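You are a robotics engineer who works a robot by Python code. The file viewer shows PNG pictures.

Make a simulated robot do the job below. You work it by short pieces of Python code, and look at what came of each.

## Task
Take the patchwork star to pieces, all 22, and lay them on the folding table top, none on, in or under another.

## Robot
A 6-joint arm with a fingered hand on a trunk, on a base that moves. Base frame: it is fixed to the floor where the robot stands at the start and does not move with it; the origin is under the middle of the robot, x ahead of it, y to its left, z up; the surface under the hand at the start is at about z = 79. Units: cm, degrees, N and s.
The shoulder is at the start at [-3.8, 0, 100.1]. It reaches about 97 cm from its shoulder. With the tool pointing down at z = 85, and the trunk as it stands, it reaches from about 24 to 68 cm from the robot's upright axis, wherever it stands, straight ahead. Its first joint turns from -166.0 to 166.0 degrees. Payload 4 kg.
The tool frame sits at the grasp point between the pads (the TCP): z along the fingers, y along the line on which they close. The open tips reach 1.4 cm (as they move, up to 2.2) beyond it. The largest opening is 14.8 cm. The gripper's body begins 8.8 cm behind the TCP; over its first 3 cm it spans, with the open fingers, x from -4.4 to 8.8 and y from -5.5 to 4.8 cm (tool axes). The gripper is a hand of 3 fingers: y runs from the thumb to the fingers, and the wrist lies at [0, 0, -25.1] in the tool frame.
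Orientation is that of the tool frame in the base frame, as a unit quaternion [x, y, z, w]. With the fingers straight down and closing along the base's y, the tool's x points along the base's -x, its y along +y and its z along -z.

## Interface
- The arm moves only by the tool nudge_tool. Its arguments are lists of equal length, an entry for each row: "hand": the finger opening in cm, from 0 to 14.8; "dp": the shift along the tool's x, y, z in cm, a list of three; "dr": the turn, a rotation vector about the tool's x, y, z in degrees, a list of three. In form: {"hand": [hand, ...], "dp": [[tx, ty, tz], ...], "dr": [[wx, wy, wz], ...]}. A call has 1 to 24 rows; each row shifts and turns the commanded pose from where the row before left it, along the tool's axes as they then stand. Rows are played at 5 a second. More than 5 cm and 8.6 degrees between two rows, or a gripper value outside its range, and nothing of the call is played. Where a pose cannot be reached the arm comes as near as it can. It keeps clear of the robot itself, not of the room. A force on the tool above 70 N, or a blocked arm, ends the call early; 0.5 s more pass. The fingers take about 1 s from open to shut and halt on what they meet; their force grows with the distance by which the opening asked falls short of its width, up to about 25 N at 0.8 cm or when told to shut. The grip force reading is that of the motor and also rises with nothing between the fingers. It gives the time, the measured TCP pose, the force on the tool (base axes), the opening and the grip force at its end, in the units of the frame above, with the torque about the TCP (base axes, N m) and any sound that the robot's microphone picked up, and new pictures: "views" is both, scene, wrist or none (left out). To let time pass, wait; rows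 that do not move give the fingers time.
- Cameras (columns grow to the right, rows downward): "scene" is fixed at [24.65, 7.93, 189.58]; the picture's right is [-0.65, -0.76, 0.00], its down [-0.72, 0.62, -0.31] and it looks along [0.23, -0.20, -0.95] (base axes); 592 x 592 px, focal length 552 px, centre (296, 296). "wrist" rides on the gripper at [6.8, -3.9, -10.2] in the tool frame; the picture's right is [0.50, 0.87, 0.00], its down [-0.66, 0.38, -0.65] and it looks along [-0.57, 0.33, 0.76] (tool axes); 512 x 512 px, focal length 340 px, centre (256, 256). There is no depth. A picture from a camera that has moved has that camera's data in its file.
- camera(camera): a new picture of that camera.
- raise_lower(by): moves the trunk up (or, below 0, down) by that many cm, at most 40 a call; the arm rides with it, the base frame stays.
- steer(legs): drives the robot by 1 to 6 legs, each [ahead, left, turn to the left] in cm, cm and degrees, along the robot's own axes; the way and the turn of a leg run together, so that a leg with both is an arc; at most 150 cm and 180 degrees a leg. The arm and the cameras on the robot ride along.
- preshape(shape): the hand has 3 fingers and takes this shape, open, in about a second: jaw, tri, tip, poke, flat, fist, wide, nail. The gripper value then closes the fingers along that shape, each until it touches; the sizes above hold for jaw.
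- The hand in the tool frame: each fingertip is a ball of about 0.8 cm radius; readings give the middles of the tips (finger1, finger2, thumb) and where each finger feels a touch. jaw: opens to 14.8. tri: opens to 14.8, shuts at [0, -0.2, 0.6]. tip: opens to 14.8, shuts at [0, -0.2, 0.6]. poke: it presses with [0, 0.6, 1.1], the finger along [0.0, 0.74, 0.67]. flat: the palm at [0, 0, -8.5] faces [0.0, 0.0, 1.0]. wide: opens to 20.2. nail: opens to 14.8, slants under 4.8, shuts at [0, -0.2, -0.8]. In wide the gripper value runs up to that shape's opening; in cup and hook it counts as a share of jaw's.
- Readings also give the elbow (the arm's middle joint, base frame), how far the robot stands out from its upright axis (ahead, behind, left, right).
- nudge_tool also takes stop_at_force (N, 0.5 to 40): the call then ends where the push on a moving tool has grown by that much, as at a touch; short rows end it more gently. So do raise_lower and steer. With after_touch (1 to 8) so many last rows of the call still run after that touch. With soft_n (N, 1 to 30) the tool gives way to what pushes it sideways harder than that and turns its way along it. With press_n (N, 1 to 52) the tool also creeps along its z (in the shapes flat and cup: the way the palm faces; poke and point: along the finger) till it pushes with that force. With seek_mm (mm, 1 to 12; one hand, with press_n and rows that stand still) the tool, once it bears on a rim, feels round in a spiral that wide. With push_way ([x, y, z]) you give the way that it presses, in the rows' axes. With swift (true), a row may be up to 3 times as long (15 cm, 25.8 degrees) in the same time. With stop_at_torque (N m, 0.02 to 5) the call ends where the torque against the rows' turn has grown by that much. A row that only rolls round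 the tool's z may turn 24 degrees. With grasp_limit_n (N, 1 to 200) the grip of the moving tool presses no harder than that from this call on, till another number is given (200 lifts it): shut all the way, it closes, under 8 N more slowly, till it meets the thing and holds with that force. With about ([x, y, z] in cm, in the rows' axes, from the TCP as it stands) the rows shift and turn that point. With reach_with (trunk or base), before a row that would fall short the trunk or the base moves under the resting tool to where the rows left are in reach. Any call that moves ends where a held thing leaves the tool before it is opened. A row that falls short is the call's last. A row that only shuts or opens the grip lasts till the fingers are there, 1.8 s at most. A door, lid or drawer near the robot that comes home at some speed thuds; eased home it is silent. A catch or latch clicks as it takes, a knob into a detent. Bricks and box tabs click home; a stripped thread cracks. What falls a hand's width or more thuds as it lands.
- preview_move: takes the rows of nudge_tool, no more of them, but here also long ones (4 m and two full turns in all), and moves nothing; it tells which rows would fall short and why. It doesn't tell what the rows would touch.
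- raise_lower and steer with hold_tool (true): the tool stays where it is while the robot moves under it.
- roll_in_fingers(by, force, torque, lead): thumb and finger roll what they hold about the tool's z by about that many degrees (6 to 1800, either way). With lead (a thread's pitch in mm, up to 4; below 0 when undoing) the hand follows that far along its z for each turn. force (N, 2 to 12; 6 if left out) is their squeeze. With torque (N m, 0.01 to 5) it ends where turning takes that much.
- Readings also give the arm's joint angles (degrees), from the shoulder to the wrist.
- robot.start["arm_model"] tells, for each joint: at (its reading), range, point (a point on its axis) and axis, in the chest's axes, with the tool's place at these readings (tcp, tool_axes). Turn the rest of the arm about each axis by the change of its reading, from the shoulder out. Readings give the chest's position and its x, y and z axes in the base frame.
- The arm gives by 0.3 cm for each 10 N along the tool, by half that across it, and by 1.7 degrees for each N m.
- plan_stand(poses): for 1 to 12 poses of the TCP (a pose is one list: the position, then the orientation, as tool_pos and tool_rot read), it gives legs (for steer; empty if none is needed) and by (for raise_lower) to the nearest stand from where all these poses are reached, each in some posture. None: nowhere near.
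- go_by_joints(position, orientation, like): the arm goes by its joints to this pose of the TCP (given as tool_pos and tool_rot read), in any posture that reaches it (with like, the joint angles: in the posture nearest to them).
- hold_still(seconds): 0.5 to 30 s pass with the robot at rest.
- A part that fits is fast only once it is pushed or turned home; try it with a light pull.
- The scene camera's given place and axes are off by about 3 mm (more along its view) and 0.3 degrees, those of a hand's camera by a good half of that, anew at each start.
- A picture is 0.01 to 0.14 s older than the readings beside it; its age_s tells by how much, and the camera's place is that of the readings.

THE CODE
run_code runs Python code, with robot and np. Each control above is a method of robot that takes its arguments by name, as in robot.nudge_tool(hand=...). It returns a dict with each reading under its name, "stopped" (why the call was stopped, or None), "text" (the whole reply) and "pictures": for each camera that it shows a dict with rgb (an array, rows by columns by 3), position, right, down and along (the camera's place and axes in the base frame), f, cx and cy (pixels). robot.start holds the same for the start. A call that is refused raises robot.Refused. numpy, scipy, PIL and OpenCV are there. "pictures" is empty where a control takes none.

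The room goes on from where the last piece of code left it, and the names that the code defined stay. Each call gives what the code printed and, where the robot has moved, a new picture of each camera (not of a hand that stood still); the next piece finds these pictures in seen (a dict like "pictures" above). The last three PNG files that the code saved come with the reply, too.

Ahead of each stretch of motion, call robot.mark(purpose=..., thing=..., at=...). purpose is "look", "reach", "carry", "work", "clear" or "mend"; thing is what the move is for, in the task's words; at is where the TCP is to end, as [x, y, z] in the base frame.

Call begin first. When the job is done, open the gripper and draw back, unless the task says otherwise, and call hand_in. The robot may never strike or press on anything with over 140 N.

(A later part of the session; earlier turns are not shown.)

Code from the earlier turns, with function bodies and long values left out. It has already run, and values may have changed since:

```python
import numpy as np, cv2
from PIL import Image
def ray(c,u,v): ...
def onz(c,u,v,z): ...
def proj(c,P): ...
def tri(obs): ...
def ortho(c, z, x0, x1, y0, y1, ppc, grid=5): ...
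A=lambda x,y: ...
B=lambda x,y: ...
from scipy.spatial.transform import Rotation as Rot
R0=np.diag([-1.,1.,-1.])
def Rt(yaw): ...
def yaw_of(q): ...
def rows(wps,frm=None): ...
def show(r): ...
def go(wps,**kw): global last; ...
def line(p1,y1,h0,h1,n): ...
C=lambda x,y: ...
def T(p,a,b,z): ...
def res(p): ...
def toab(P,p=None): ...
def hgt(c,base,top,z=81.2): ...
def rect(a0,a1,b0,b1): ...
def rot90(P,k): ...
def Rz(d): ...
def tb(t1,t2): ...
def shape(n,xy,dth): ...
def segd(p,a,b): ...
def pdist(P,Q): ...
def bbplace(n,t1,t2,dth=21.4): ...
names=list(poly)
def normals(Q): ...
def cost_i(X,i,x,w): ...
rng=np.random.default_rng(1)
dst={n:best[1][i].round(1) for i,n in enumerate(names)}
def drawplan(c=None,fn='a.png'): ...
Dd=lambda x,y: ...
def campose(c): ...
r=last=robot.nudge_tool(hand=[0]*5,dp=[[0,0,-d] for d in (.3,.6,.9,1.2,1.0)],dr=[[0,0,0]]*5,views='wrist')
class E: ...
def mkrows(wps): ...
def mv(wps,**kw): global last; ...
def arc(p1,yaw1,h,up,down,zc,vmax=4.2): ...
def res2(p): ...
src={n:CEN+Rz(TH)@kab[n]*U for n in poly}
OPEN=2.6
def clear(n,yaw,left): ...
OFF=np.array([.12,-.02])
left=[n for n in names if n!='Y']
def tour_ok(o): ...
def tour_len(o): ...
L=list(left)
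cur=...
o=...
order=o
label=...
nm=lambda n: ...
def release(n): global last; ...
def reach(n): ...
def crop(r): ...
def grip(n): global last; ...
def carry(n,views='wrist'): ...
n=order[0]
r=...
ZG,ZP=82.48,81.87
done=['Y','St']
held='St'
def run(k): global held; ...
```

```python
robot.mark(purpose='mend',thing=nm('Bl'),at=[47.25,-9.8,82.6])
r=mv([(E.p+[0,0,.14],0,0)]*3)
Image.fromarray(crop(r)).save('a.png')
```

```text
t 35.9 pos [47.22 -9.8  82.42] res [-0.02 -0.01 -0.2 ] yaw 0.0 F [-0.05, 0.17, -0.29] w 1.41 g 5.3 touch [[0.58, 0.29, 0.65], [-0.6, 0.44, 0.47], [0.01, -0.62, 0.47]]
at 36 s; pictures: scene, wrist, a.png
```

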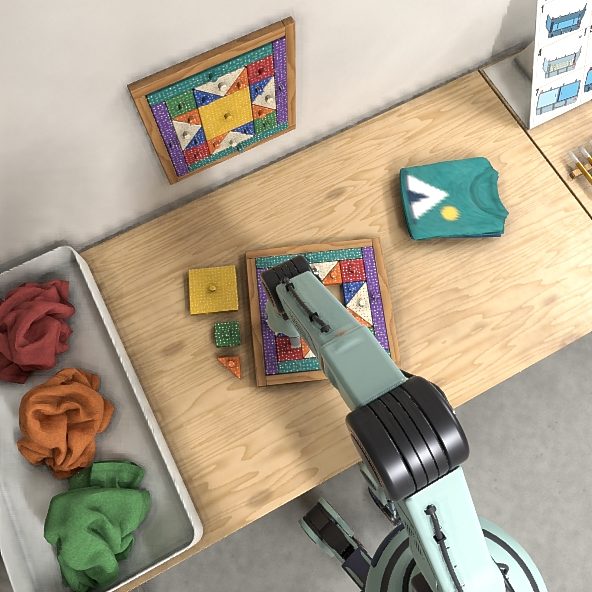

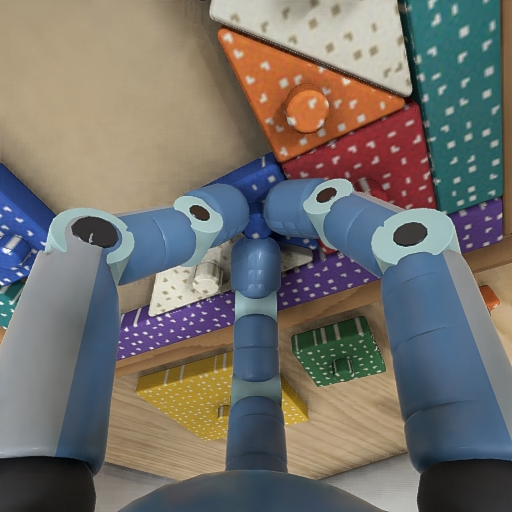

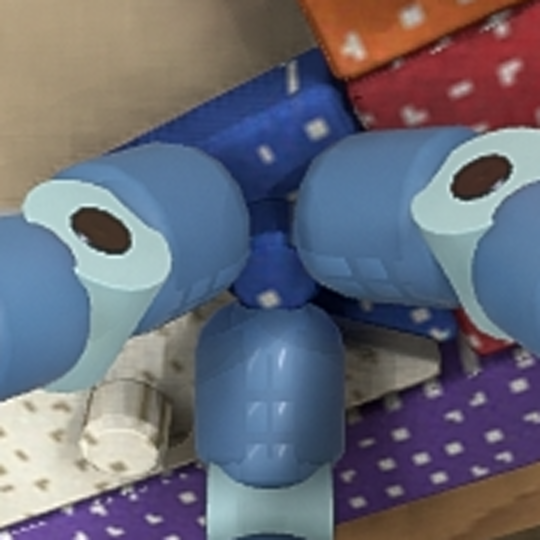

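```python
E.p[2]=82.54
def carry(n,views='wrist'):
    P=[*dst[n],float(np.clip(E.p[2]-.63,81.85,82.0))]
    robot.mark(purpose='carry',thing=nm(n),at=[round(float(v),2) for v in P])
    return mv(arc(P,0,0,[.3,1.0,2.0,3.1],[3.3,2.0,.9,.35,.1,0],87.0,3.8),views=views)
def grip(n):
    global last
    fz=last['ft_force'][2];tch=[t for t in (last.get('touch') or []) if t]
    up=float(np.clip(.04+.025*fz,.06,.18)) if tch else 0.
    if up:
        robot.nudge_tool(hand=[OPEN-.5],dp=[[0,0,-up]],dr=[[0,0,0]],grasp_limit_n=8) if False else None
        last=r=robot.nudge_tool(hand=[0,0],dp=[[0,0,-up],[0,0,0]],dr=[[0,0,0]]*2,grasp_limit_n=8);E.p[2]+=up
    else: last=r=robot.nudge_tool(hand=[0],dp=[[0,0,0]],dr=[[0,0,0]],grasp_limit_n=8)
    print('  grip',up,r['grip_width'],r['grasp_force'],r.get('touch'),r.get('mean force'),r['stopped'] or '')
    t=[q for q in (r.get('touch') or []) if q]
    return 0.65<r['grip_width']<1.45 and not r['stopped'] and len(t)==3 and max(q[2] for q in t)<1.15
ZG=82.57
r=carry('Bl')
if .65<r['grip_width']<1.4 and not r['stopped']:
    held='Bl';done.append('Bl');run(2)
```

```text
t 39.6 pos [38.63  8.37 81.92] res [ 0.03 -0.03  0.01] yaw 0.0 F [-0.5, 0.4, 1.0] w 1.36 g 5.7 touch [[0.58, 0.26, 0.61], [-0.63, 0.22, 0.57], [0.02, -0.75, 0.64]] 
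Sl
  open 2.51 None [-0.3, -0.9, 0.5] 
  t 43.8 pos [44.38 -6.83 82.53] res [ 0.08 -0.04 -0.04] yaw -0.0 F [-0.2, -0.4, 1.0] w 2.54 g 0.1 touch None 
  grip 0.0 0.9 8.2 [[0.63, 0.44, 0.64], [-0.58, 0.37, 0.72], [0.05, -0.58, 0.69]] [0.01, -0.07, 0.25] 
  t 48.2 pos [35.92  2.61 81.95] res [0.12 0.11 0.04] yaw -0.0 F [-0.1, -0.4, 0.1] w 0.99 g 7.5 touch [[0.46, 0.43, 0.71], [-0.63, 0.22, 0.67], [0.07, -0.62, 0.68]] 
Ob
  open 2.65 None [0.7, 0.3, 0.1] 
  t 52.1 pos [ 42.53 -10.59  82.6 ] res [-0.15  0.08  0.03] yaw 0.1 F [0.5, -0.6, 0.5] w 2.69 g 0.1 touch [None, [-1.91, 0.61, 1.48], None] 
  grip 0.06 0.92 6.6 [[0.48, 0.36, 0.52], [-0.48, 0.48, 0.55], [-0.03, -0.65, 0.52]] None 
  t 56.7 pos [32.46 -2.94 81.97] res [ 0.06  0.06 -0.03] yaw -0.0 F [1.5, 0.2, 0.6] w 0.86 g 8.1 touch [[0.46, 0.42, 0.59], [-0.58, 0.44, 0.77], [0.07, -0.64, 0.66]]
at 57 s; pictures: scene, wrist, a.png
```

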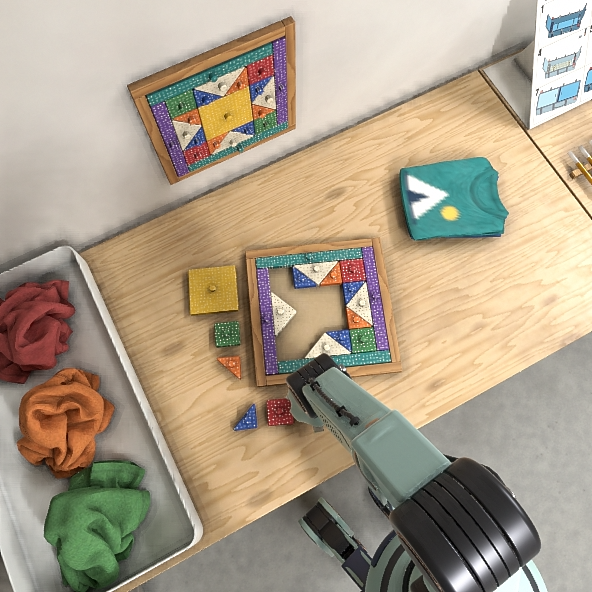

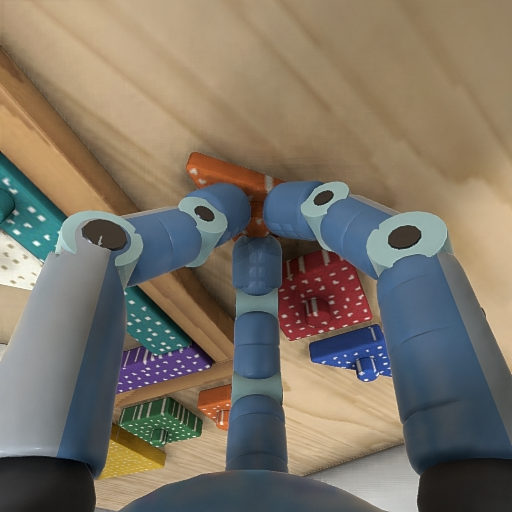

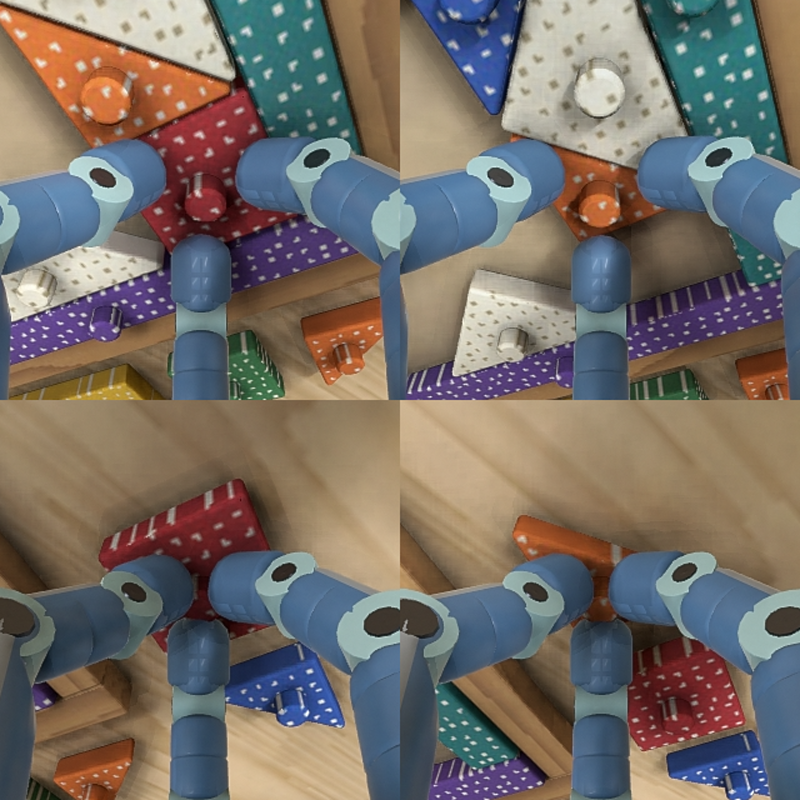

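```python
run(3)
```

```text
Bb
  open 2.61 None [0.9, -0.2, -0.5] 
  t 60.2 pos [ 38.78 -16.12  82.56] res [-0.21  0.04 -0.01] yaw 0.0 F [0.5, 0.6, -0.7] w 2.61 g 0.0 touch None 
  grip 0.0 0.6 6.1 [[0.46, 0.43, 0.71], [-0.57, 0.34, 0.72], [-0.02, -0.72, 0.88]] [-0.05, 0.03, 0.7] 
CHECK grip
at 62 s; pictures: scene, wrist, a.png
```

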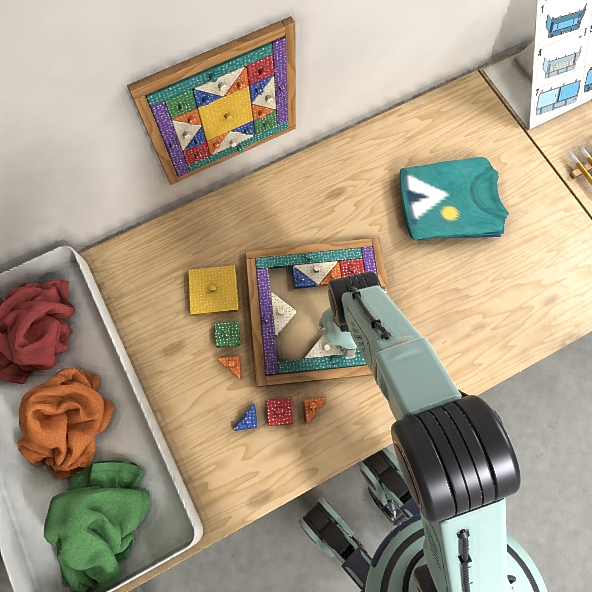

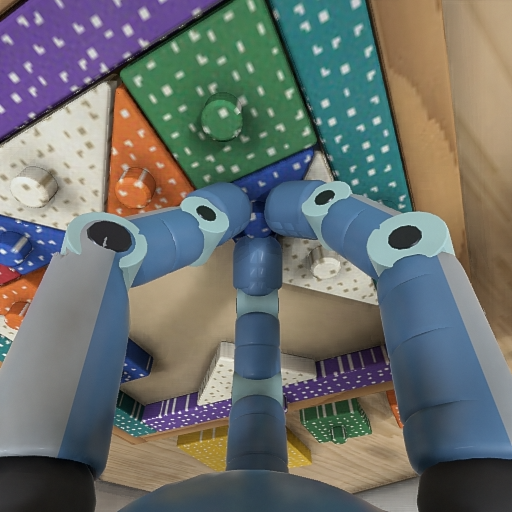

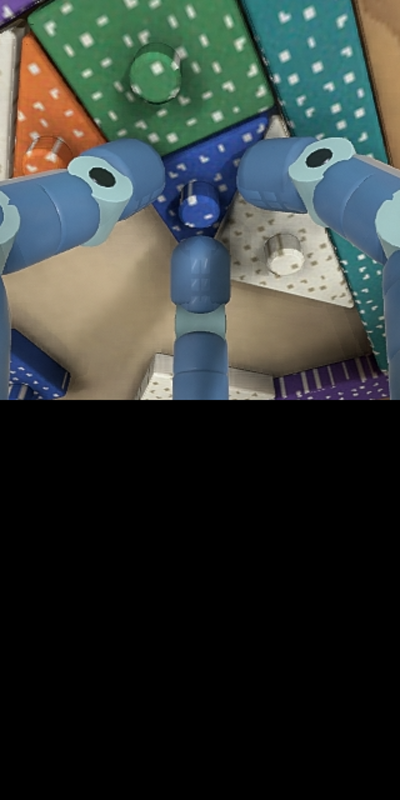

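```python
def holds(r):
    t=[q for q in (r.get('touch') or []) if q]
    return len(t)==3 and max(q[2] for q in t)<1.15 and .45<np.mean([np.hypot(q[0],q[1]) for q in t])<.9 and r['grip_width']>.4 and not r['stopped']
def grip(n):
    global last
    fz=last['ft_force'][2];tch=[t for t in (last.get('touch') or []) if t]
    up=float(np.clip(.04+.025*fz,.06,.18)) if tch else 0.
    if up:
        last=r=robot.nudge_tool(hand=[0,0],dp=[[0,0,-up],[0,0,0]],dr=[[0,0,0]]*2,grasp_limit_n=8);E.p[2]+=up
    else: last=r=robot.nudge_tool(hand=[0],dp=[[0,0,0]],dr=[[0,0,0]],grasp_limit_n=8)
    print('  grip',up,r['grip_width'],r['grasp_force'],r.get('touch'),r.get('mean force'),r['stopped'] or '')
    return holds(r)
def run(k):
    global held
    tiles=[]
    for n in [m for m in order if m not in done][:k]:
        print(n)
        if held: release(held);held=None
        r=reach(n);a=r['pictures']['wrist']['rgb'][60:380,96:416]
        if r['stopped'] or r['ft_force'][2]>7 or np.abs(E.res).max()>.4:
            tiles.append(np.vstack([a,a*0]));print('CHECK reach');break
        if not grip(n):
            tiles.append(np.vstack([a,a*0]));print('CHECK grip');break
        r=carry(n);tiles.append(np.vstack([a,r['pictures']['wrist']['rgb'][60:380,96:416]]))
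        if r['ft_force'][2]>10 or not holds(r): print('CHECK carry');break
        held=n;done.append(n)
    Image.fromarray(cv2.resize(np.hstack(tiles),None,fx=1.25,fy=1.25,interpolation=cv2.INTER_CUBIC)).save('a.png')
r=carry('Bb')
if holds(r):
    held='Bb';done.append('Bb');run(2)
```

```text
t 65.0 pos [ 25.86 -13.02  81.92] res [ 0.16 -0.12 -0.01] yaw 0.0 F [-0.8, -0.4, 3.7] w 0.61 g 7.1 touch [[0.52, 0.39, 0.69], [-0.63, 0.42, 0.64], [0.03, -0.66, 0.84]] 
Or
  open 2.82 [[1.9, 0.64, 1.51], None, None] [-0.2, 0.9, 1.6] 
  t 69.2 pos [ 39.92 -20.66  82.44] res [ 0.02  0.08 -0.13] yaw -0.0 F [-0.4, -0.1, 0.0] w 2.71 g 0.1 touch None 
  grip 0.0 1.15 4.9 [[1.3, 0.44, 1.55], [-0.64, 0.3, 0.8], [-0.05, -0.81, 0.79]] [-0.19, 0.08, 0.56] 
CHECK grip
at 70 s; pictures: scene, wrist, a.png
```

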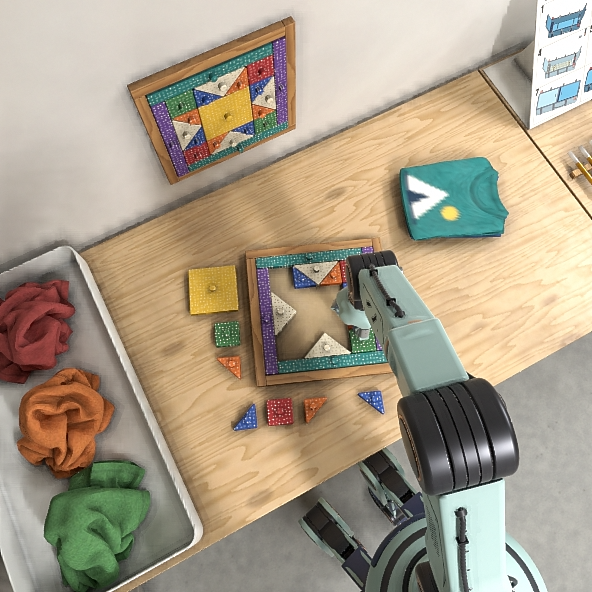

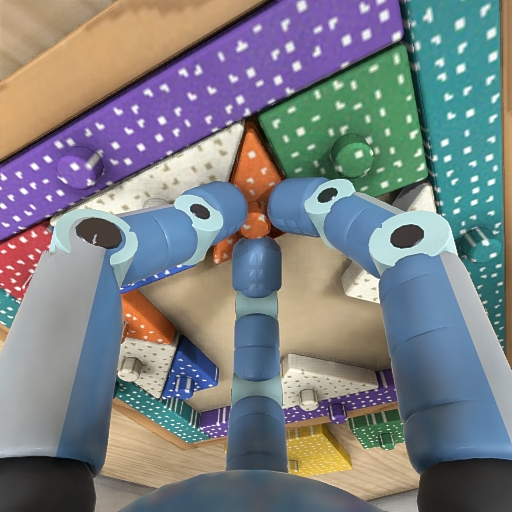

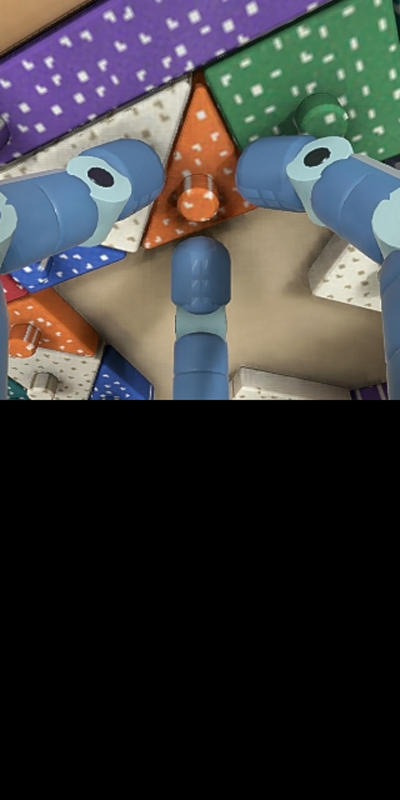

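```python
robot.mark(purpose='mend',thing=nm('Or'),at=[39.9,-20.7,82.6])
zz=E.p[2]+.08
r=mv([([E.p[0],E.p[1],zz],0,0)]*2);E.p[2]=max(E.p[2],zz-.02)
Image.fromarray(crop(r)).save('a.png')
if holds(r):
    r=carry('Or')
    if holds(r): held='Or';done.append('Or')
```

```text
t 71.0 pos [ 39.93 -20.65  82.62] res [0.02 0.05 0.04] yaw 0.1 F [-0.6, 0.0, -0.3] w 0.98 g 6.1 touch [[0.41, 0.43, 0.63], [-0.59, 0.44, 0.58], [0.01, -0.66, 0.6]] 
  t 75.0 pos [ 19.18 -28.65  82.03] res [-0.02 -0.15  0.06] yaw 0.0 F [0.6, -0.1, 0.2] w 0.86 g 6.1 touch [[0.41, 0.55, 0.63], [-0.72, 0.35, 0.58], [0.02, -0.58, 0.74]]
at 75 s; pictures: scene, wrist, a.png
```

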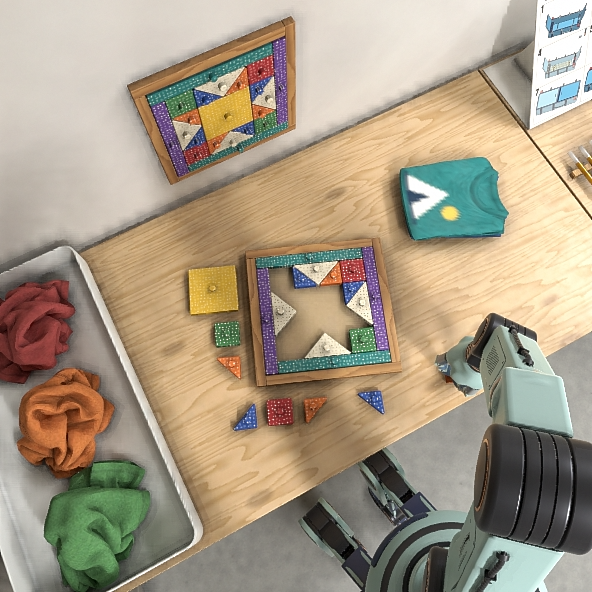

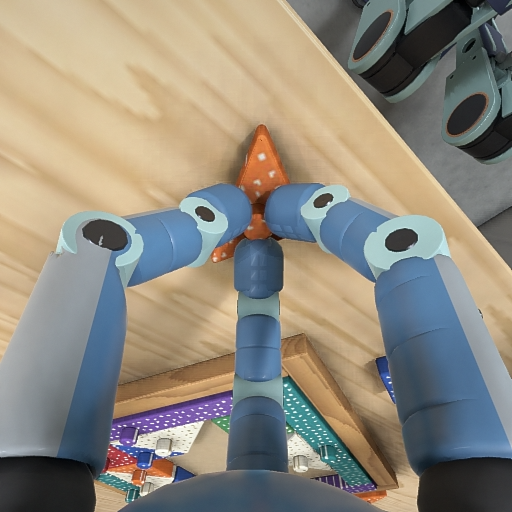

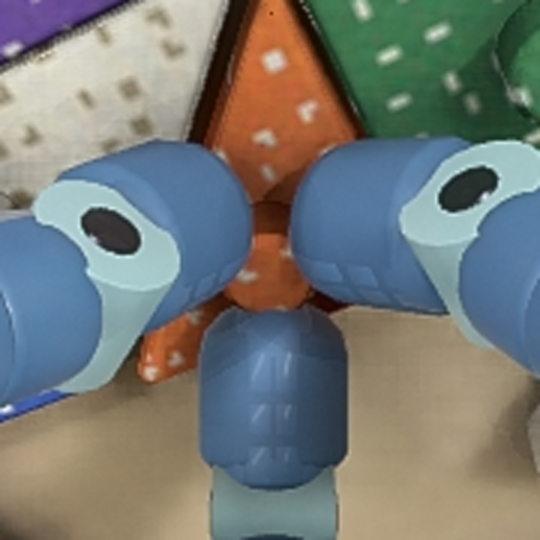

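```python
ZG=82.61
n='Lr';release(held);held=None
r=reach(n);a=crop(r)
if not r['stopped'] and r['ft_force'][2]<7 and grip(n):
    zg=E.p[2]
    robot.mark(purpose='carry',thing=nm(n),at=[*map(float,dst[n]),81.95])
    r=mv([(E.p+[0,0,u],0,0) for u in(.3,1,2,3.2,4.0)])
Image.fromarray(a).save('a.png')
```

```text
open 2.55 None [0.2, -0.3, 0.7] 
  t 79.2 pos [ 41.14 -27.15  82.65] res [ 0.01 -0.11  0.04] yaw -0.0 F [1.0, 0.3, 0.1] w 2.59 g 0.1 touch None 
  grip 0.0 1.0 5.1 [[0.52, 0.36, 0.86], [-0.66, 0.33, 0.85], [-0.03, -0.63, 0.77]] [-0.03, 0.04, 0.66] 
  t 82.2 pos [ 40.96 -27.07  86.6 ] res [-0.18  0.02 -0.03] yaw -0.2 F [-0.8, -0.8, -0.3] w 0.98 g 5.0 touch [[0.48, 0.36, 0.75], [-0.69, 0.44, 0.83], [0.01, -0.62, 0.74]]
at 82 s; pictures: scene, wrist, a.png
```

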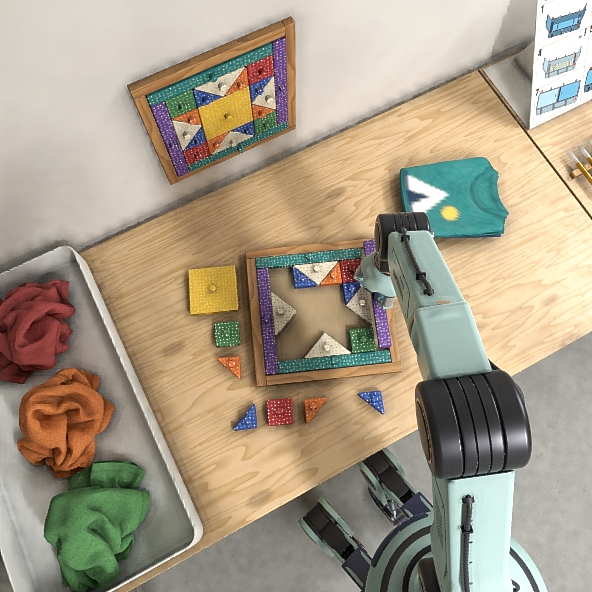

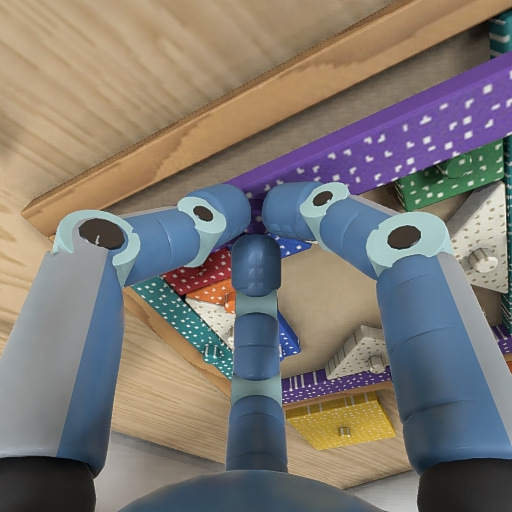

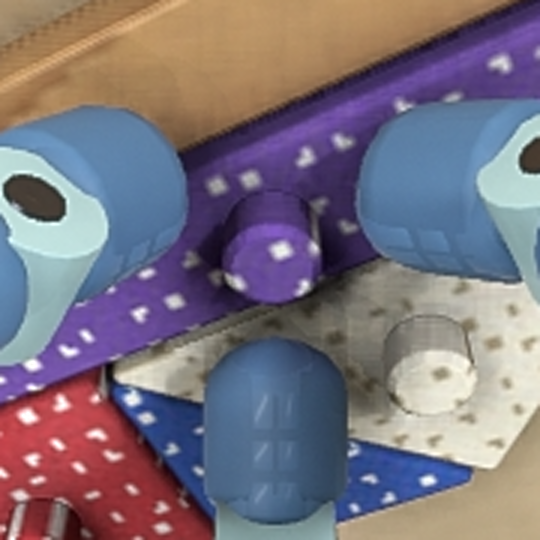

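```python
def overlay(c,n,xy,z,im=None,sc_=2):
    im=cv2.resize(c['rgb'],None,fx=sc_,fy=sc_,interpolation=cv2.INTER_CUBIC) if im is None else im
    P=shape(n,np.array(xy),0);Q=np.vstack([np.linspace(P[i],P[(i+1)%len(P)],8) for i in range(len(P))])
    cv2.polylines(im,[(proj(c,np.c_[Q,np.full(len(Q),z)])*sc_).astype(np.int32)],True,(255,255,0),1);return im
c=r['pictures']['wrist'];Image.fromarray(overlay(c,'Lr',campose(c)[0][:2],campose(c)[0][2]-1.65)).save('a.png')
im=overlay(seen['scene'],'Lr',E.p[:2],E.p[2]-1.65,sc_=5);Image.fromarray(im[1100:2000,1600:2300]).save('b.png')
```

```text
at 82 s; pictures: a.png, b.png
```

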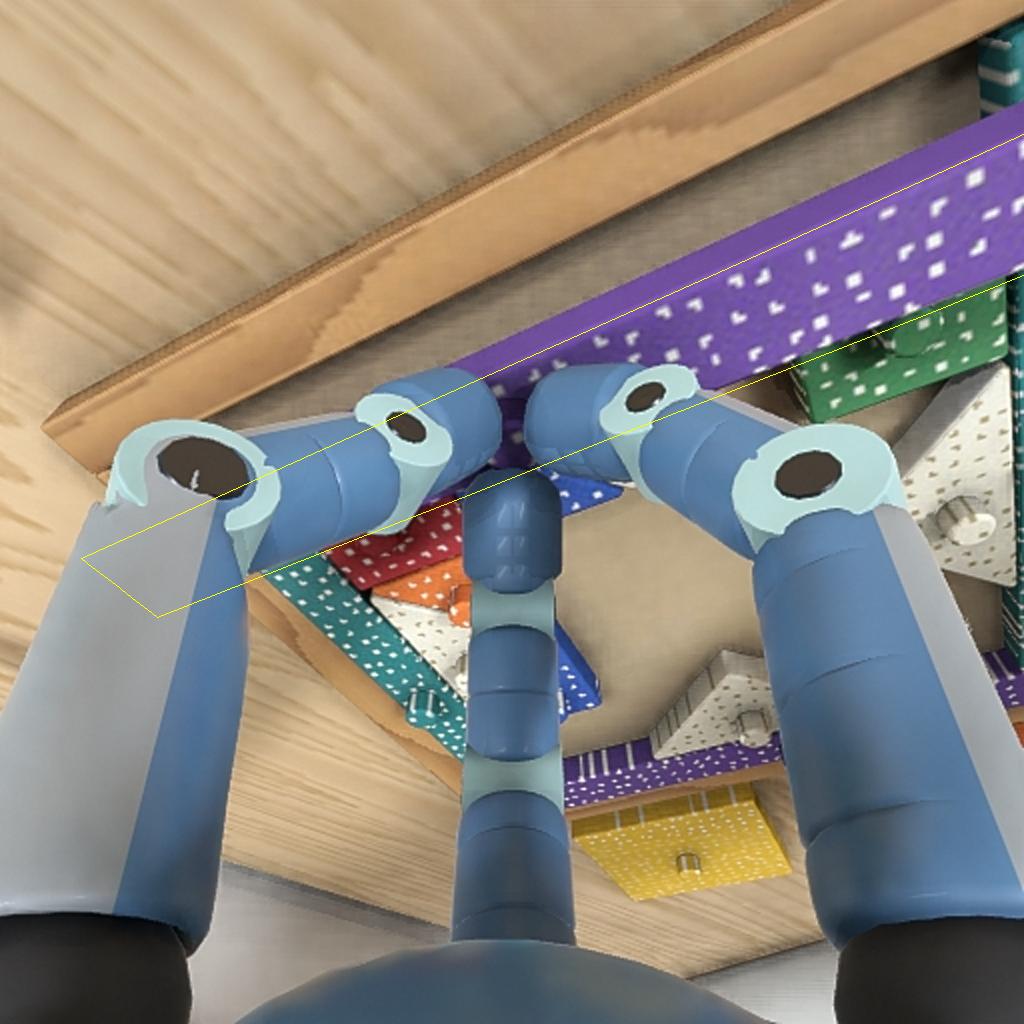

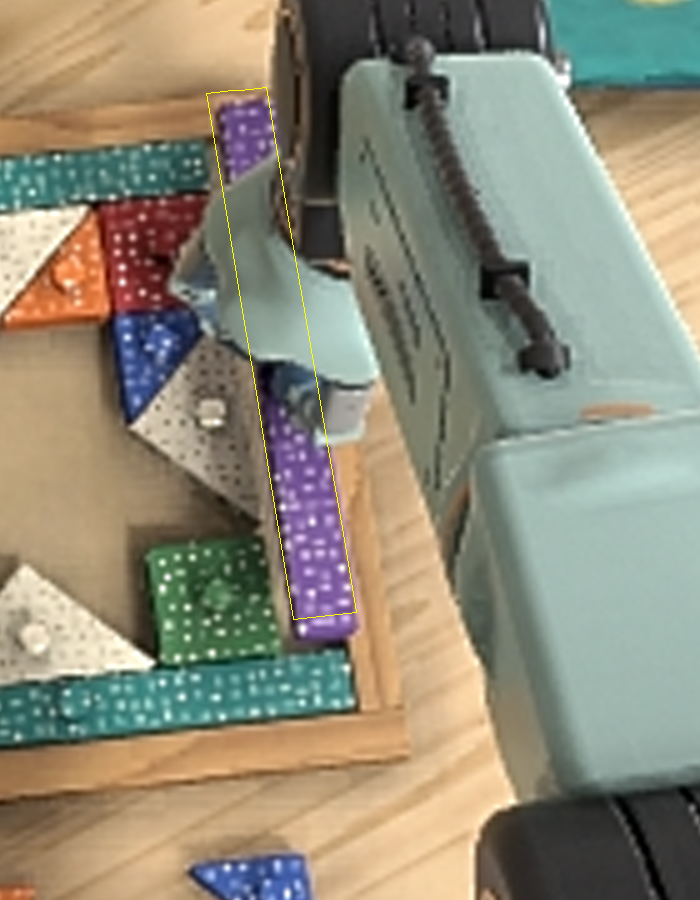

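```python
ZG=82.59
r=mv(arc([*dst['Lr'],zg-.63],0,0,[],[3.3,2.0,.9,.35,.1,0],87.0,3.8))
if holds(r) and r['ft_force'][2]<10:
    held='Lr';done.append('Lr');run(2)
```

```text
t 84.2 pos [ 32.71 -31.19  82.03] res [0.11 0.01 0.03] yaw 0.1 F [0.9, 1.0, 3.4] w 1.01 g 5.2 touch [[0.57, 0.38, 0.8], [-0.66, 0.41, 0.78], [0.01, -0.59, 0.76]] 
Wr
  open 2.61 None [-0.4, 0.2, 0.3] 
  t 87.8 pos [ 41.57 -24.2   82.78] res [-0.15 -0.25  0.19] yaw 0.0 F [-0.1, 0.1, 0.0] w 2.58 g 0.0 touch None 
  grip 0.0 0.47 5.0 [[0.41, 0.28, 0.89], [-0.83, 0.52, 0.88], [-0.06, -0.48, 0.94]] [0.09, -0.21, 0.61] 
  t 90.3 pos [ 41.65 -23.98  84.02] res [12.65 21.72  2.02] yaw 0.0 F [0.4, 0.5, 0.3] w 0.02 g 4.1 touch None stopped in row 4: the held thing left the tool; the commanded pose is now the measured one
CHECK carry
at 90 s; pictures: scene, wrist, a.png
```

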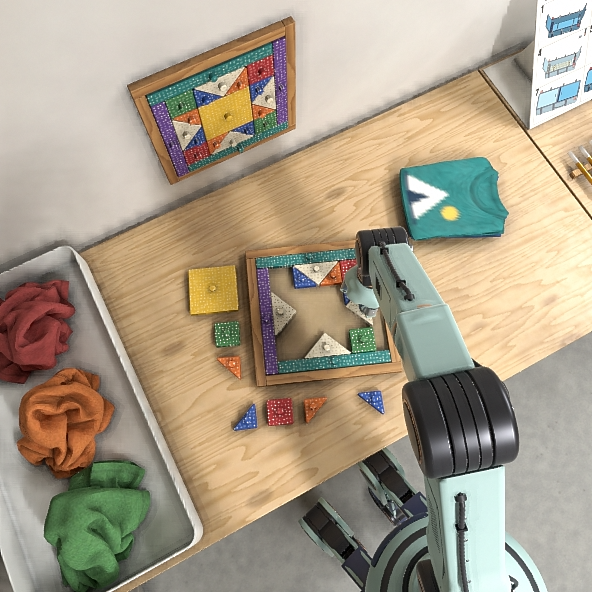

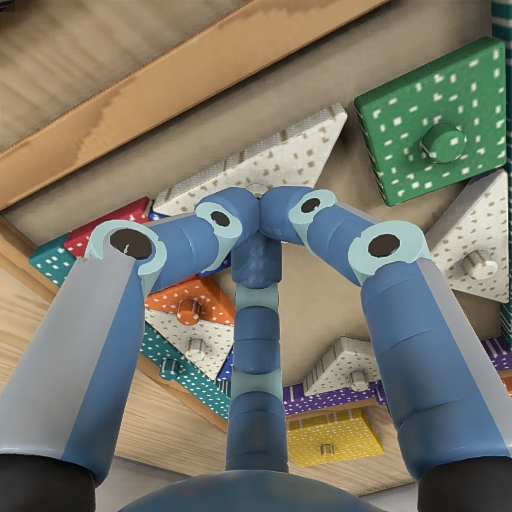

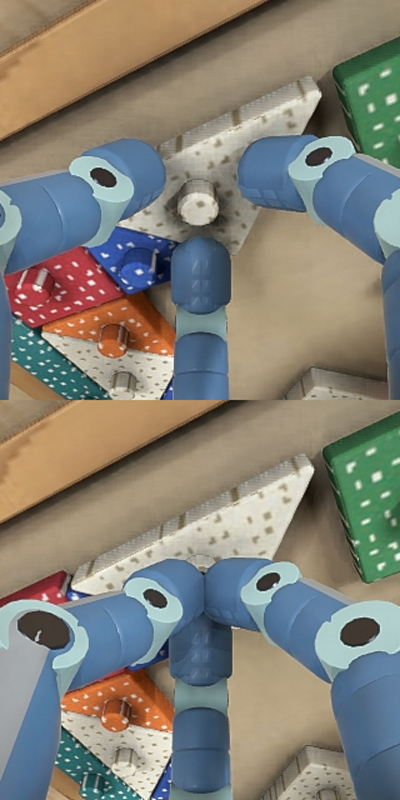

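```python
c=last['pictures']['wrist'];im=None
for n in ('Wr','Sb','Wb','Ot','Wt','Sr','Br','Wl'): im=overlay(c,n,src[n]+OFF,81.0,im)
Image.fromarray(im).save('a.png')
for n in [m for m in order if m not in done]:
    P=shape(n,np.zeros(2),0);print(n,[round(cv2.pointPolygonTest(P.astype(np.float32),tuple(float(v) for v in Rz(a)@[2.1,0]),True),2) for a in(-90,30,150)])
```

```text
Wr [-0.09, 0.35, 0.96]
Wt [0.48, 0.73, 0.75]
Sb [0.73, 0.59, 0.38]
Lb [0.07, 0.32, -0.86]
Wb [0.27, 0.35, -0.44]
Ot [-0.09, -0.82, -0.44]
Br [0.48, -0.23, -0.42]
Sr [0.73, 0.59, 0.38]
Lt [0.07, 0.32, -0.86]
Bt [-0.89, -0.23, -0.44]
Wl [0.27, -0.23, 0.75]
Ll [-0.5, -0.65, 1.1]
at 90 s; pictures: a.png
```

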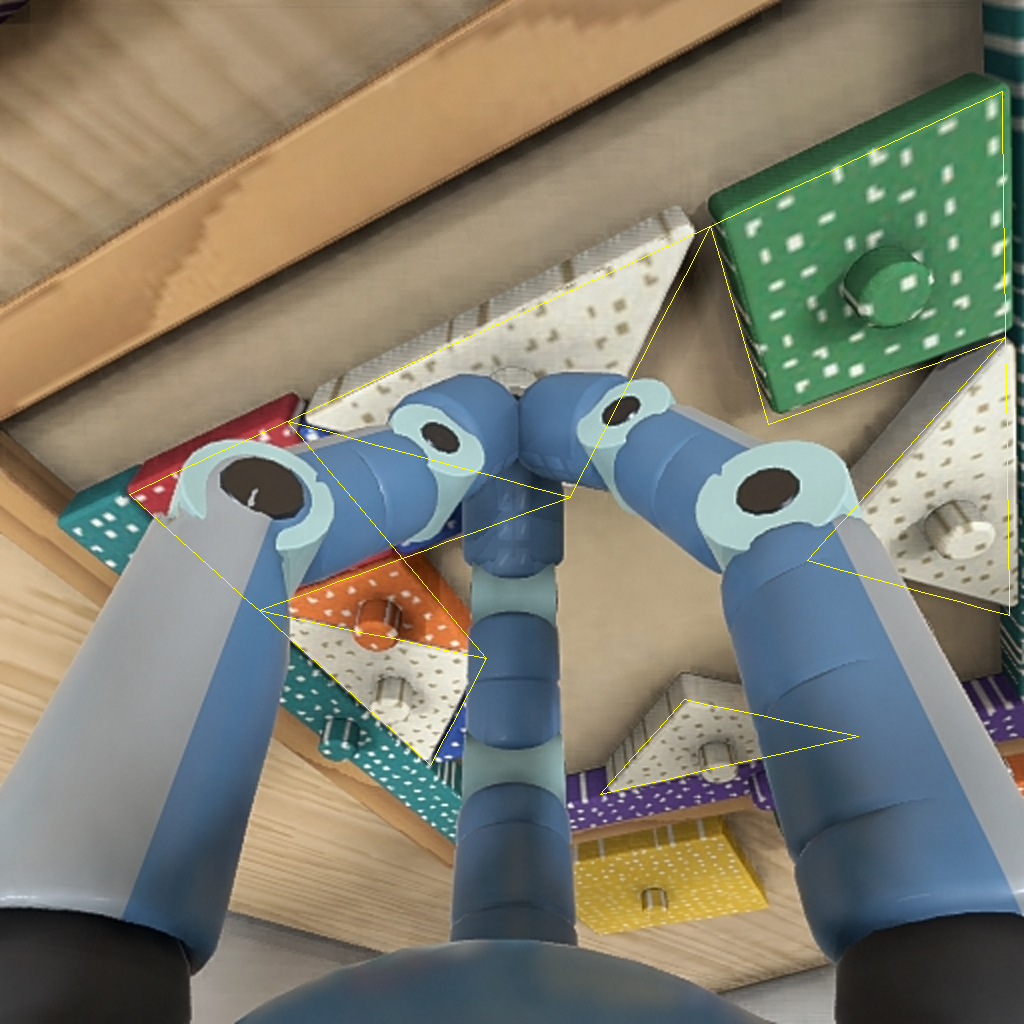

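```python
ZH=82.85
def touchgrip(n,op=OPEN):
    global last
    P=src[n]+OFF;z0=E.p[2]
    zs=list(np.arange(z0-.1,82.29,-.09))
    W=[([*P,z],0,op) for z in zs]
    rw=mkrows(W)
    rw['hand']+=[0,0];rw['dp']+=[[0,0,-.03],[0,0,0]];rw['dr']+=[[0,0,0]]*2
    last=r=robot.nudge_tool(**rw,stop_at_force=1.5,after_touch=2,grasp_limit_n=8,views='wrist')
    cp,cR=campose(r['pictures']['wrist']);mp=.4*np.array(r['tool_pos'])+.6*cp
    E.p=np.array([*(.5*mp[:2]+.5*P),.6*mp[2]+.4*82.53]);E.R=Rot.from_rotvec(.5*(cR*Rot.from_matrix(R0).inv()).as_rotvec())*Rot.from_matrix(R0);E.yaw=yaw_of(E.R.as_quat())
    print('  grip t',r['t'],mp.round(2),r['grip_width'],r['grasp_force'],r.get('touch'),r['ft_force'],r['stopped'] or '')
    t=[q for q in (r.get('touch') or []) if q]
    return len(t)==3 and max(q[2] for q in t)<1.1 and np.mean([q[2] for q in t])<.83 and .45<np.mean([np.hypot(q[0],q[1]) for q in t])<.9
n='Wr';P=src[n]+OFF
robot.mark(purpose='mend',thing=nm(n),at=[float(P[0]),float(P[1]),82.5])
r=mv([(E.p,0,OPEN)]+[([*P,z],0,OPEN) for z in(83.5,83.05,ZH)]);a=crop(r)
ok=touchgrip(n);print(ok)
Image.fromarray(np.hstack([a,crop(last)])).save('a.png')
```

```text
t 91.4 pos [ 41.83 -23.87  82.93] res [0.11 0.08 0.08] yaw 0.0 F [-0.6, -0.3, 0.3] w 2.66 g 0.1 touch None 
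  grip t 94.7 [ 41.7  -23.94  82.56] 0.87 5.5 [[0.6, 0.39, 0.63], [-0.47, 0.33, 0.76], [0.04, -0.52, 0.67]] [-1.0, -0.1, 0.2] 
True
at 95 s; pictures: scene, wrist, a.png
```

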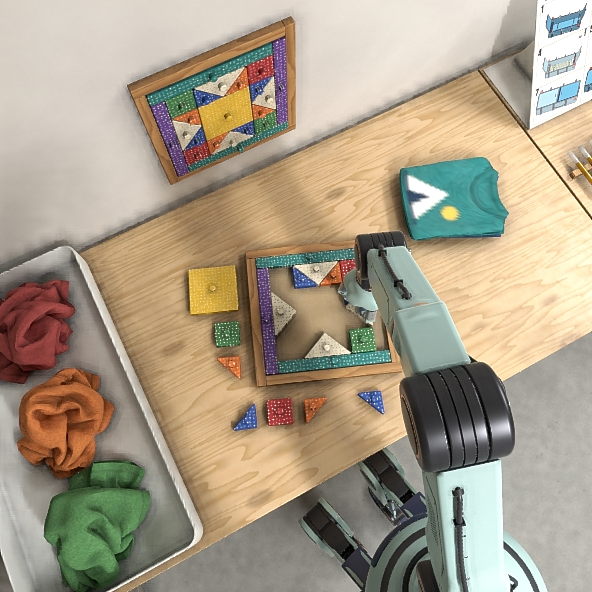

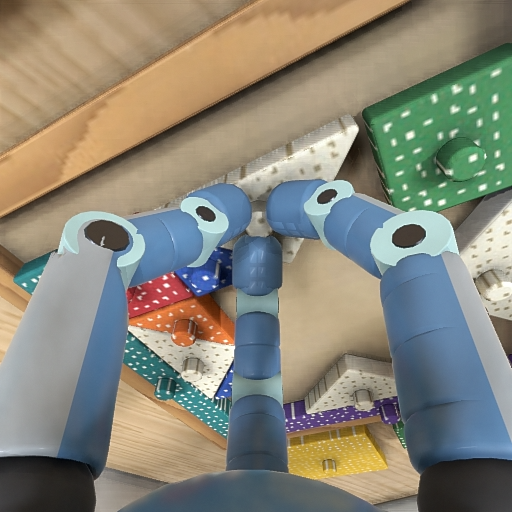

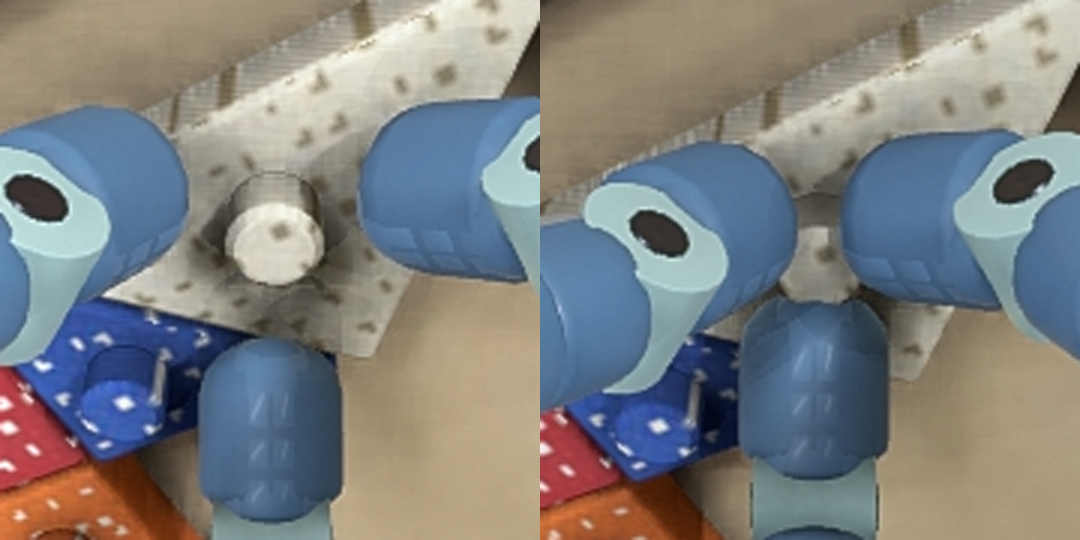

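```python
ZH=82.8
def opn(n): return 2.3 if n in('Ot','Bt') else OPEN
def reach(n):
    P=[*(src[n]+OFF),ZH]
    robot.mark(purpose='reach',thing=nm(n),at=[round(float(P[0]),2),round(float(P[1]),2),82.5])
    W=arc(P,0,OPEN,[.5,1.5,2.6],[2.0,1.0,.35,0],86.0)
    W=[(p,y,OPEN if i<4 else opn(n)) for i,(p,y,h) in enumerate(W)]
    return mv(W)
def run(k):
    global held
    tiles=[]
    for n in [m for m in order if m not in done][:k]:
        print(n)
        if held: release(held);held=None
        r=reach(n);a=r['pictures']['wrist']['rgb'][60:380,96:416]
        if r['stopped'] or r['ft_force'][2]>4 or np.abs(E.res).max()>.4:
            tiles.append(np.vstack([a,a*0]));print('CHECK reach');break
        if not touchgrip(n,opn(n)):
            tiles.append(np.vstack([a,a*0]));print('CHECK grip');break
        r=carry(n);tiles.append(np.vstack([a,r['pictures']['wrist']['rgb'][60:380,96:416]]))
        if r['ft_force'][2]>10 or not holds(r): print('CHECK carry');break
        held=n;done.append(n)
    Image.fromarray(cv2.resize(np.hstack(tiles),None,fx=1.25,fy=1.25,interpolation=cv2.INTER_CUBIC)).save('a.png')
r=carry('Wr')
if holds(r) and r['ft_force'][2]<10:
    held='Wr';done.append('Wr');run(2)
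```

```text
t 98.8 pos [ 28.88 -45.81  82.01] res [-0.12 -0.11  0.09] yaw -0.0 F [-0.1, -0.4, -0.1] w 0.88 g 5.4 touch [[0.51, 0.48, 0.72], [-0.58, 0.4, 0.73], [0.02, -0.56, 0.7]] 
Wt
  open 2.49 None [0.7, 0.2, 1.1] 
  t 103.9 pos [ 53.29 -21.75  82.7 ] res [ 0.12 -0.05 -0.1 ] yaw 0.0 F [-0.1, 0.0, 0.2] w 2.47 g 0.0 touch None 
  grip t 106.0 [ 53.21 -21.66  82.49] 0.73 5.9 [[0.52, 0.39, 0.67], [-0.6, 0.34, 0.73], [0.09, -0.62, 0.79]] [-0.2, -0.2, 0.4] 
  t 110.7 pos [ 21.48 -33.9   82.03] res [-0.02  0.2   0.16] yaw 0.0 F [-0.2, -0.3, 0.9] w 0.63 g 8.0 touch [[0.41, 0.31, 0.76], [-0.68, 0.26, 0.71], [-0.03, -0.67, 0.68]] 
Sb
  open 2.46 None [0.0, 0.9, -0.5] 
  t 114.6 pos [ 35.98 -19.37  82.79] res [-0.02 -0.25 -0.01] yaw -0.0 F [0.1, -0.2, 1.0] w 2.42 g 0.1 touch None 
  grip t 117.5 [ 36.09 -19.11  82.5 ] 0.86 7.8 [[0.46, 0.29, 0.58], [-0.49, 0.28, 0.6], [-0.02, -0.71, 0.65]] [0.1, 0.0, 0.0] 
  t 120.7 pos [ 21.74 -17.99  81.95] res [-0.16  0.11  0.07] yaw 0.1 F [-0.5, -0.6, 0.4] w 0.85 g 7.7 touch [[0.46, 0.29, 0.65], [-0.45, 0.32, 0.56], [-0.01, -0.73, 0.58]]
at 121 s; pictures: scene, wrist, a.png
```

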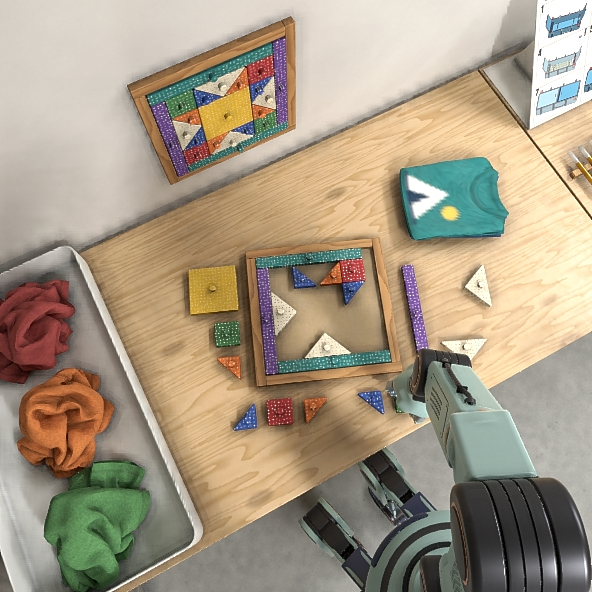

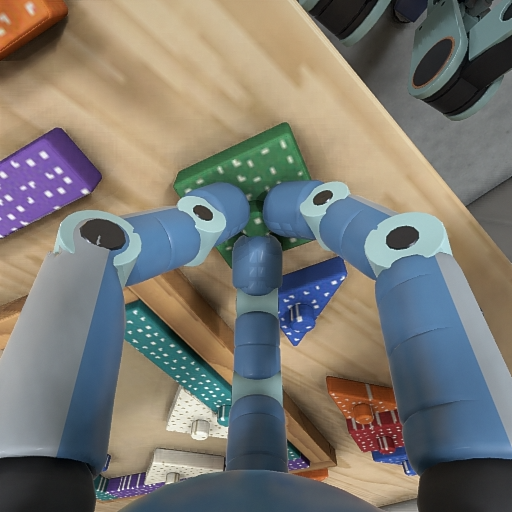

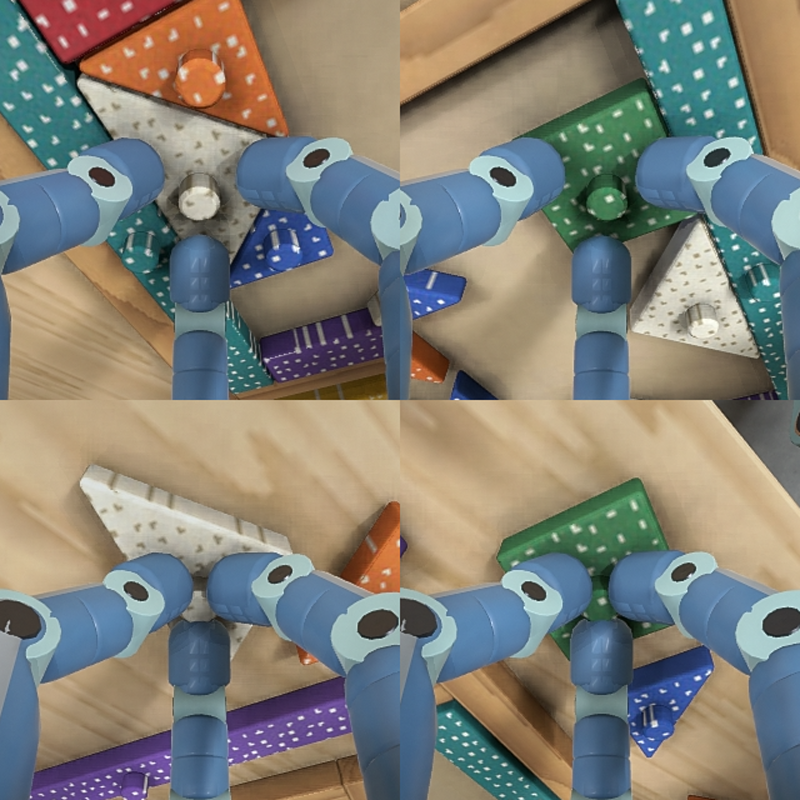

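```python
run(3)
```

```text
Lb
  open 2.59 None [-0.7, 0.0, 0.2] 
  t 124.3 pos [ 36.25 -11.93  83.04] res [-0.13 -0.02  0.24] yaw -0.0 F [-0.8, 0.1, -0.1] w 2.63 g 0.1 touch None 
  grip t 126.9 [ 36.5  -12.02  82.61] 0.65 5.5 [[0.66, 0.36, 0.69], [-0.91, 0.49, 1.24], [-0.02, -0.62, 0.87]] [0.1, -0.4, 3.0] 
CHECK grip
at 127 s; pictures: scene, wrist, a.png
```

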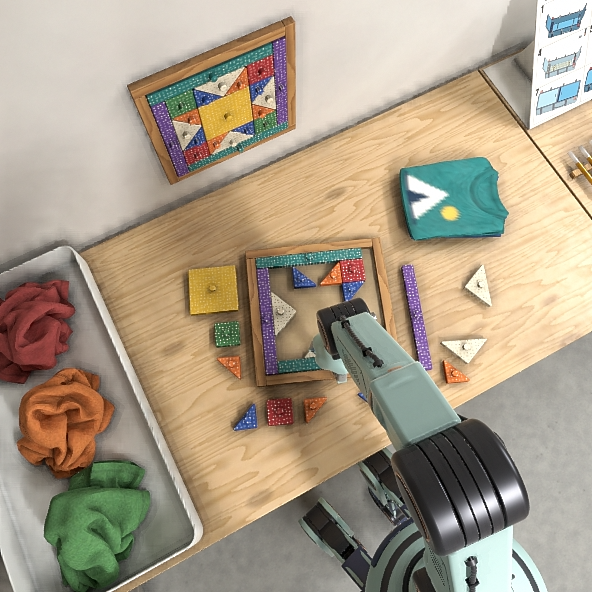

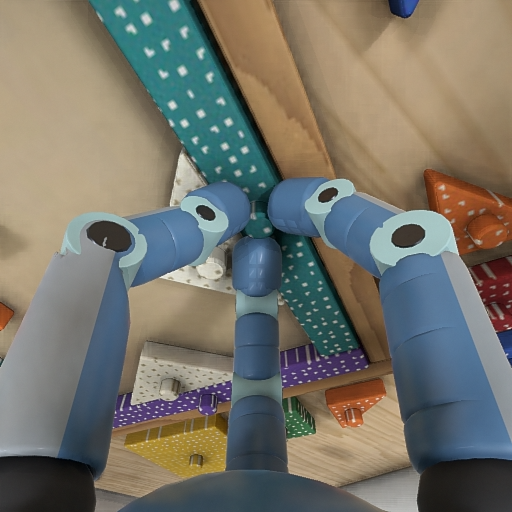

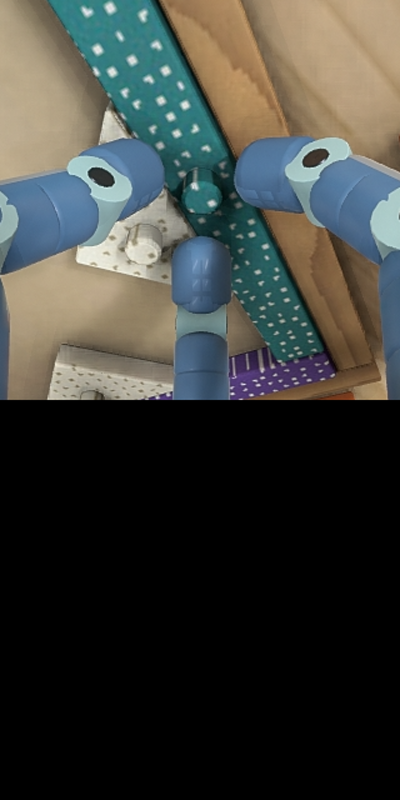

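```python
E.p[2]=82.53
r=carry('Lb');b=r['pictures']['wrist']['rgb']
if holds(r) and r['ft_force'][2]<10:
    held='Lb';done.append('Lb');run(2)
Image.fromarray(b).save('b.png')
```

```text
t 130.7 pos [29.51  6.19 82.08] res [ 0.01 -0.01  0.18] yaw 0.0 F [-0.3, -0.6, 0.5] w 0.88 g 5.6 touch [[0.48, 0.32, 0.72], [-0.61, 0.38, 0.62], [0.04, -0.7, 0.77]] 
Wb
  open 2.62 None [-0.4, 0.1, 0.7] 
  t 135.0 pos [ 39.47 -12.37  82.6 ] res [ 0.    0.12 -0.2 ] yaw 0.0 F [0.9, 0.2, -1.1] w 2.57 g 0.1 touch None 
  grip t 137.5 [ 39.54 -12.59  82.47] 0.87 5.4 [[0.47, 0.26, 0.73], [-0.56, 0.22, 0.75], [0.02, -0.67, 0.69]] [0.2, 0.2, 1.7] 
  t 140.8 pos [27.13 -6.58 81.98] res [-0.07  0.02  0.12] yaw 0.0 F [0.2, 0.5, 0.9] w 0.86 g 5.5 touch [[0.57, 0.36, 0.69], [-0.56, 0.2, 0.68], [0.0, -0.71, 0.68]] 
Ot
  open 2.64 None [0.0, 0.1, 1.1] 
  t 145.4 pos [ 49.95 -23.6   82.82] res [-0.01 -0.08  0.02] yaw -0.1 F [0.2, 0.0, -0.2] w 2.24 g 0.1 touch None 
  grip t 147.9 [ 50.04 -23.47  82.49] 1.08 5.2 [[0.54, 0.29, 0.57], [-0.55, 0.36, 0.71], [0.01, -0.76, 0.54]] [-0.4, 0.4, 0.2] 
  t 152.4 pos [ 25.62 -38.18  81.94] res [-0.08 -0.08  0.06] yaw 0.1 F [-1.0, 0.0, 2.7] w 0.99 g 7.8 touch [[0.53, 0.29, 0.6], [-0.59, 0.42, 0.8], [0.08, -0.7, 0.62]]
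at 152 s; pictures: scene, wrist, a.png, b.png
```

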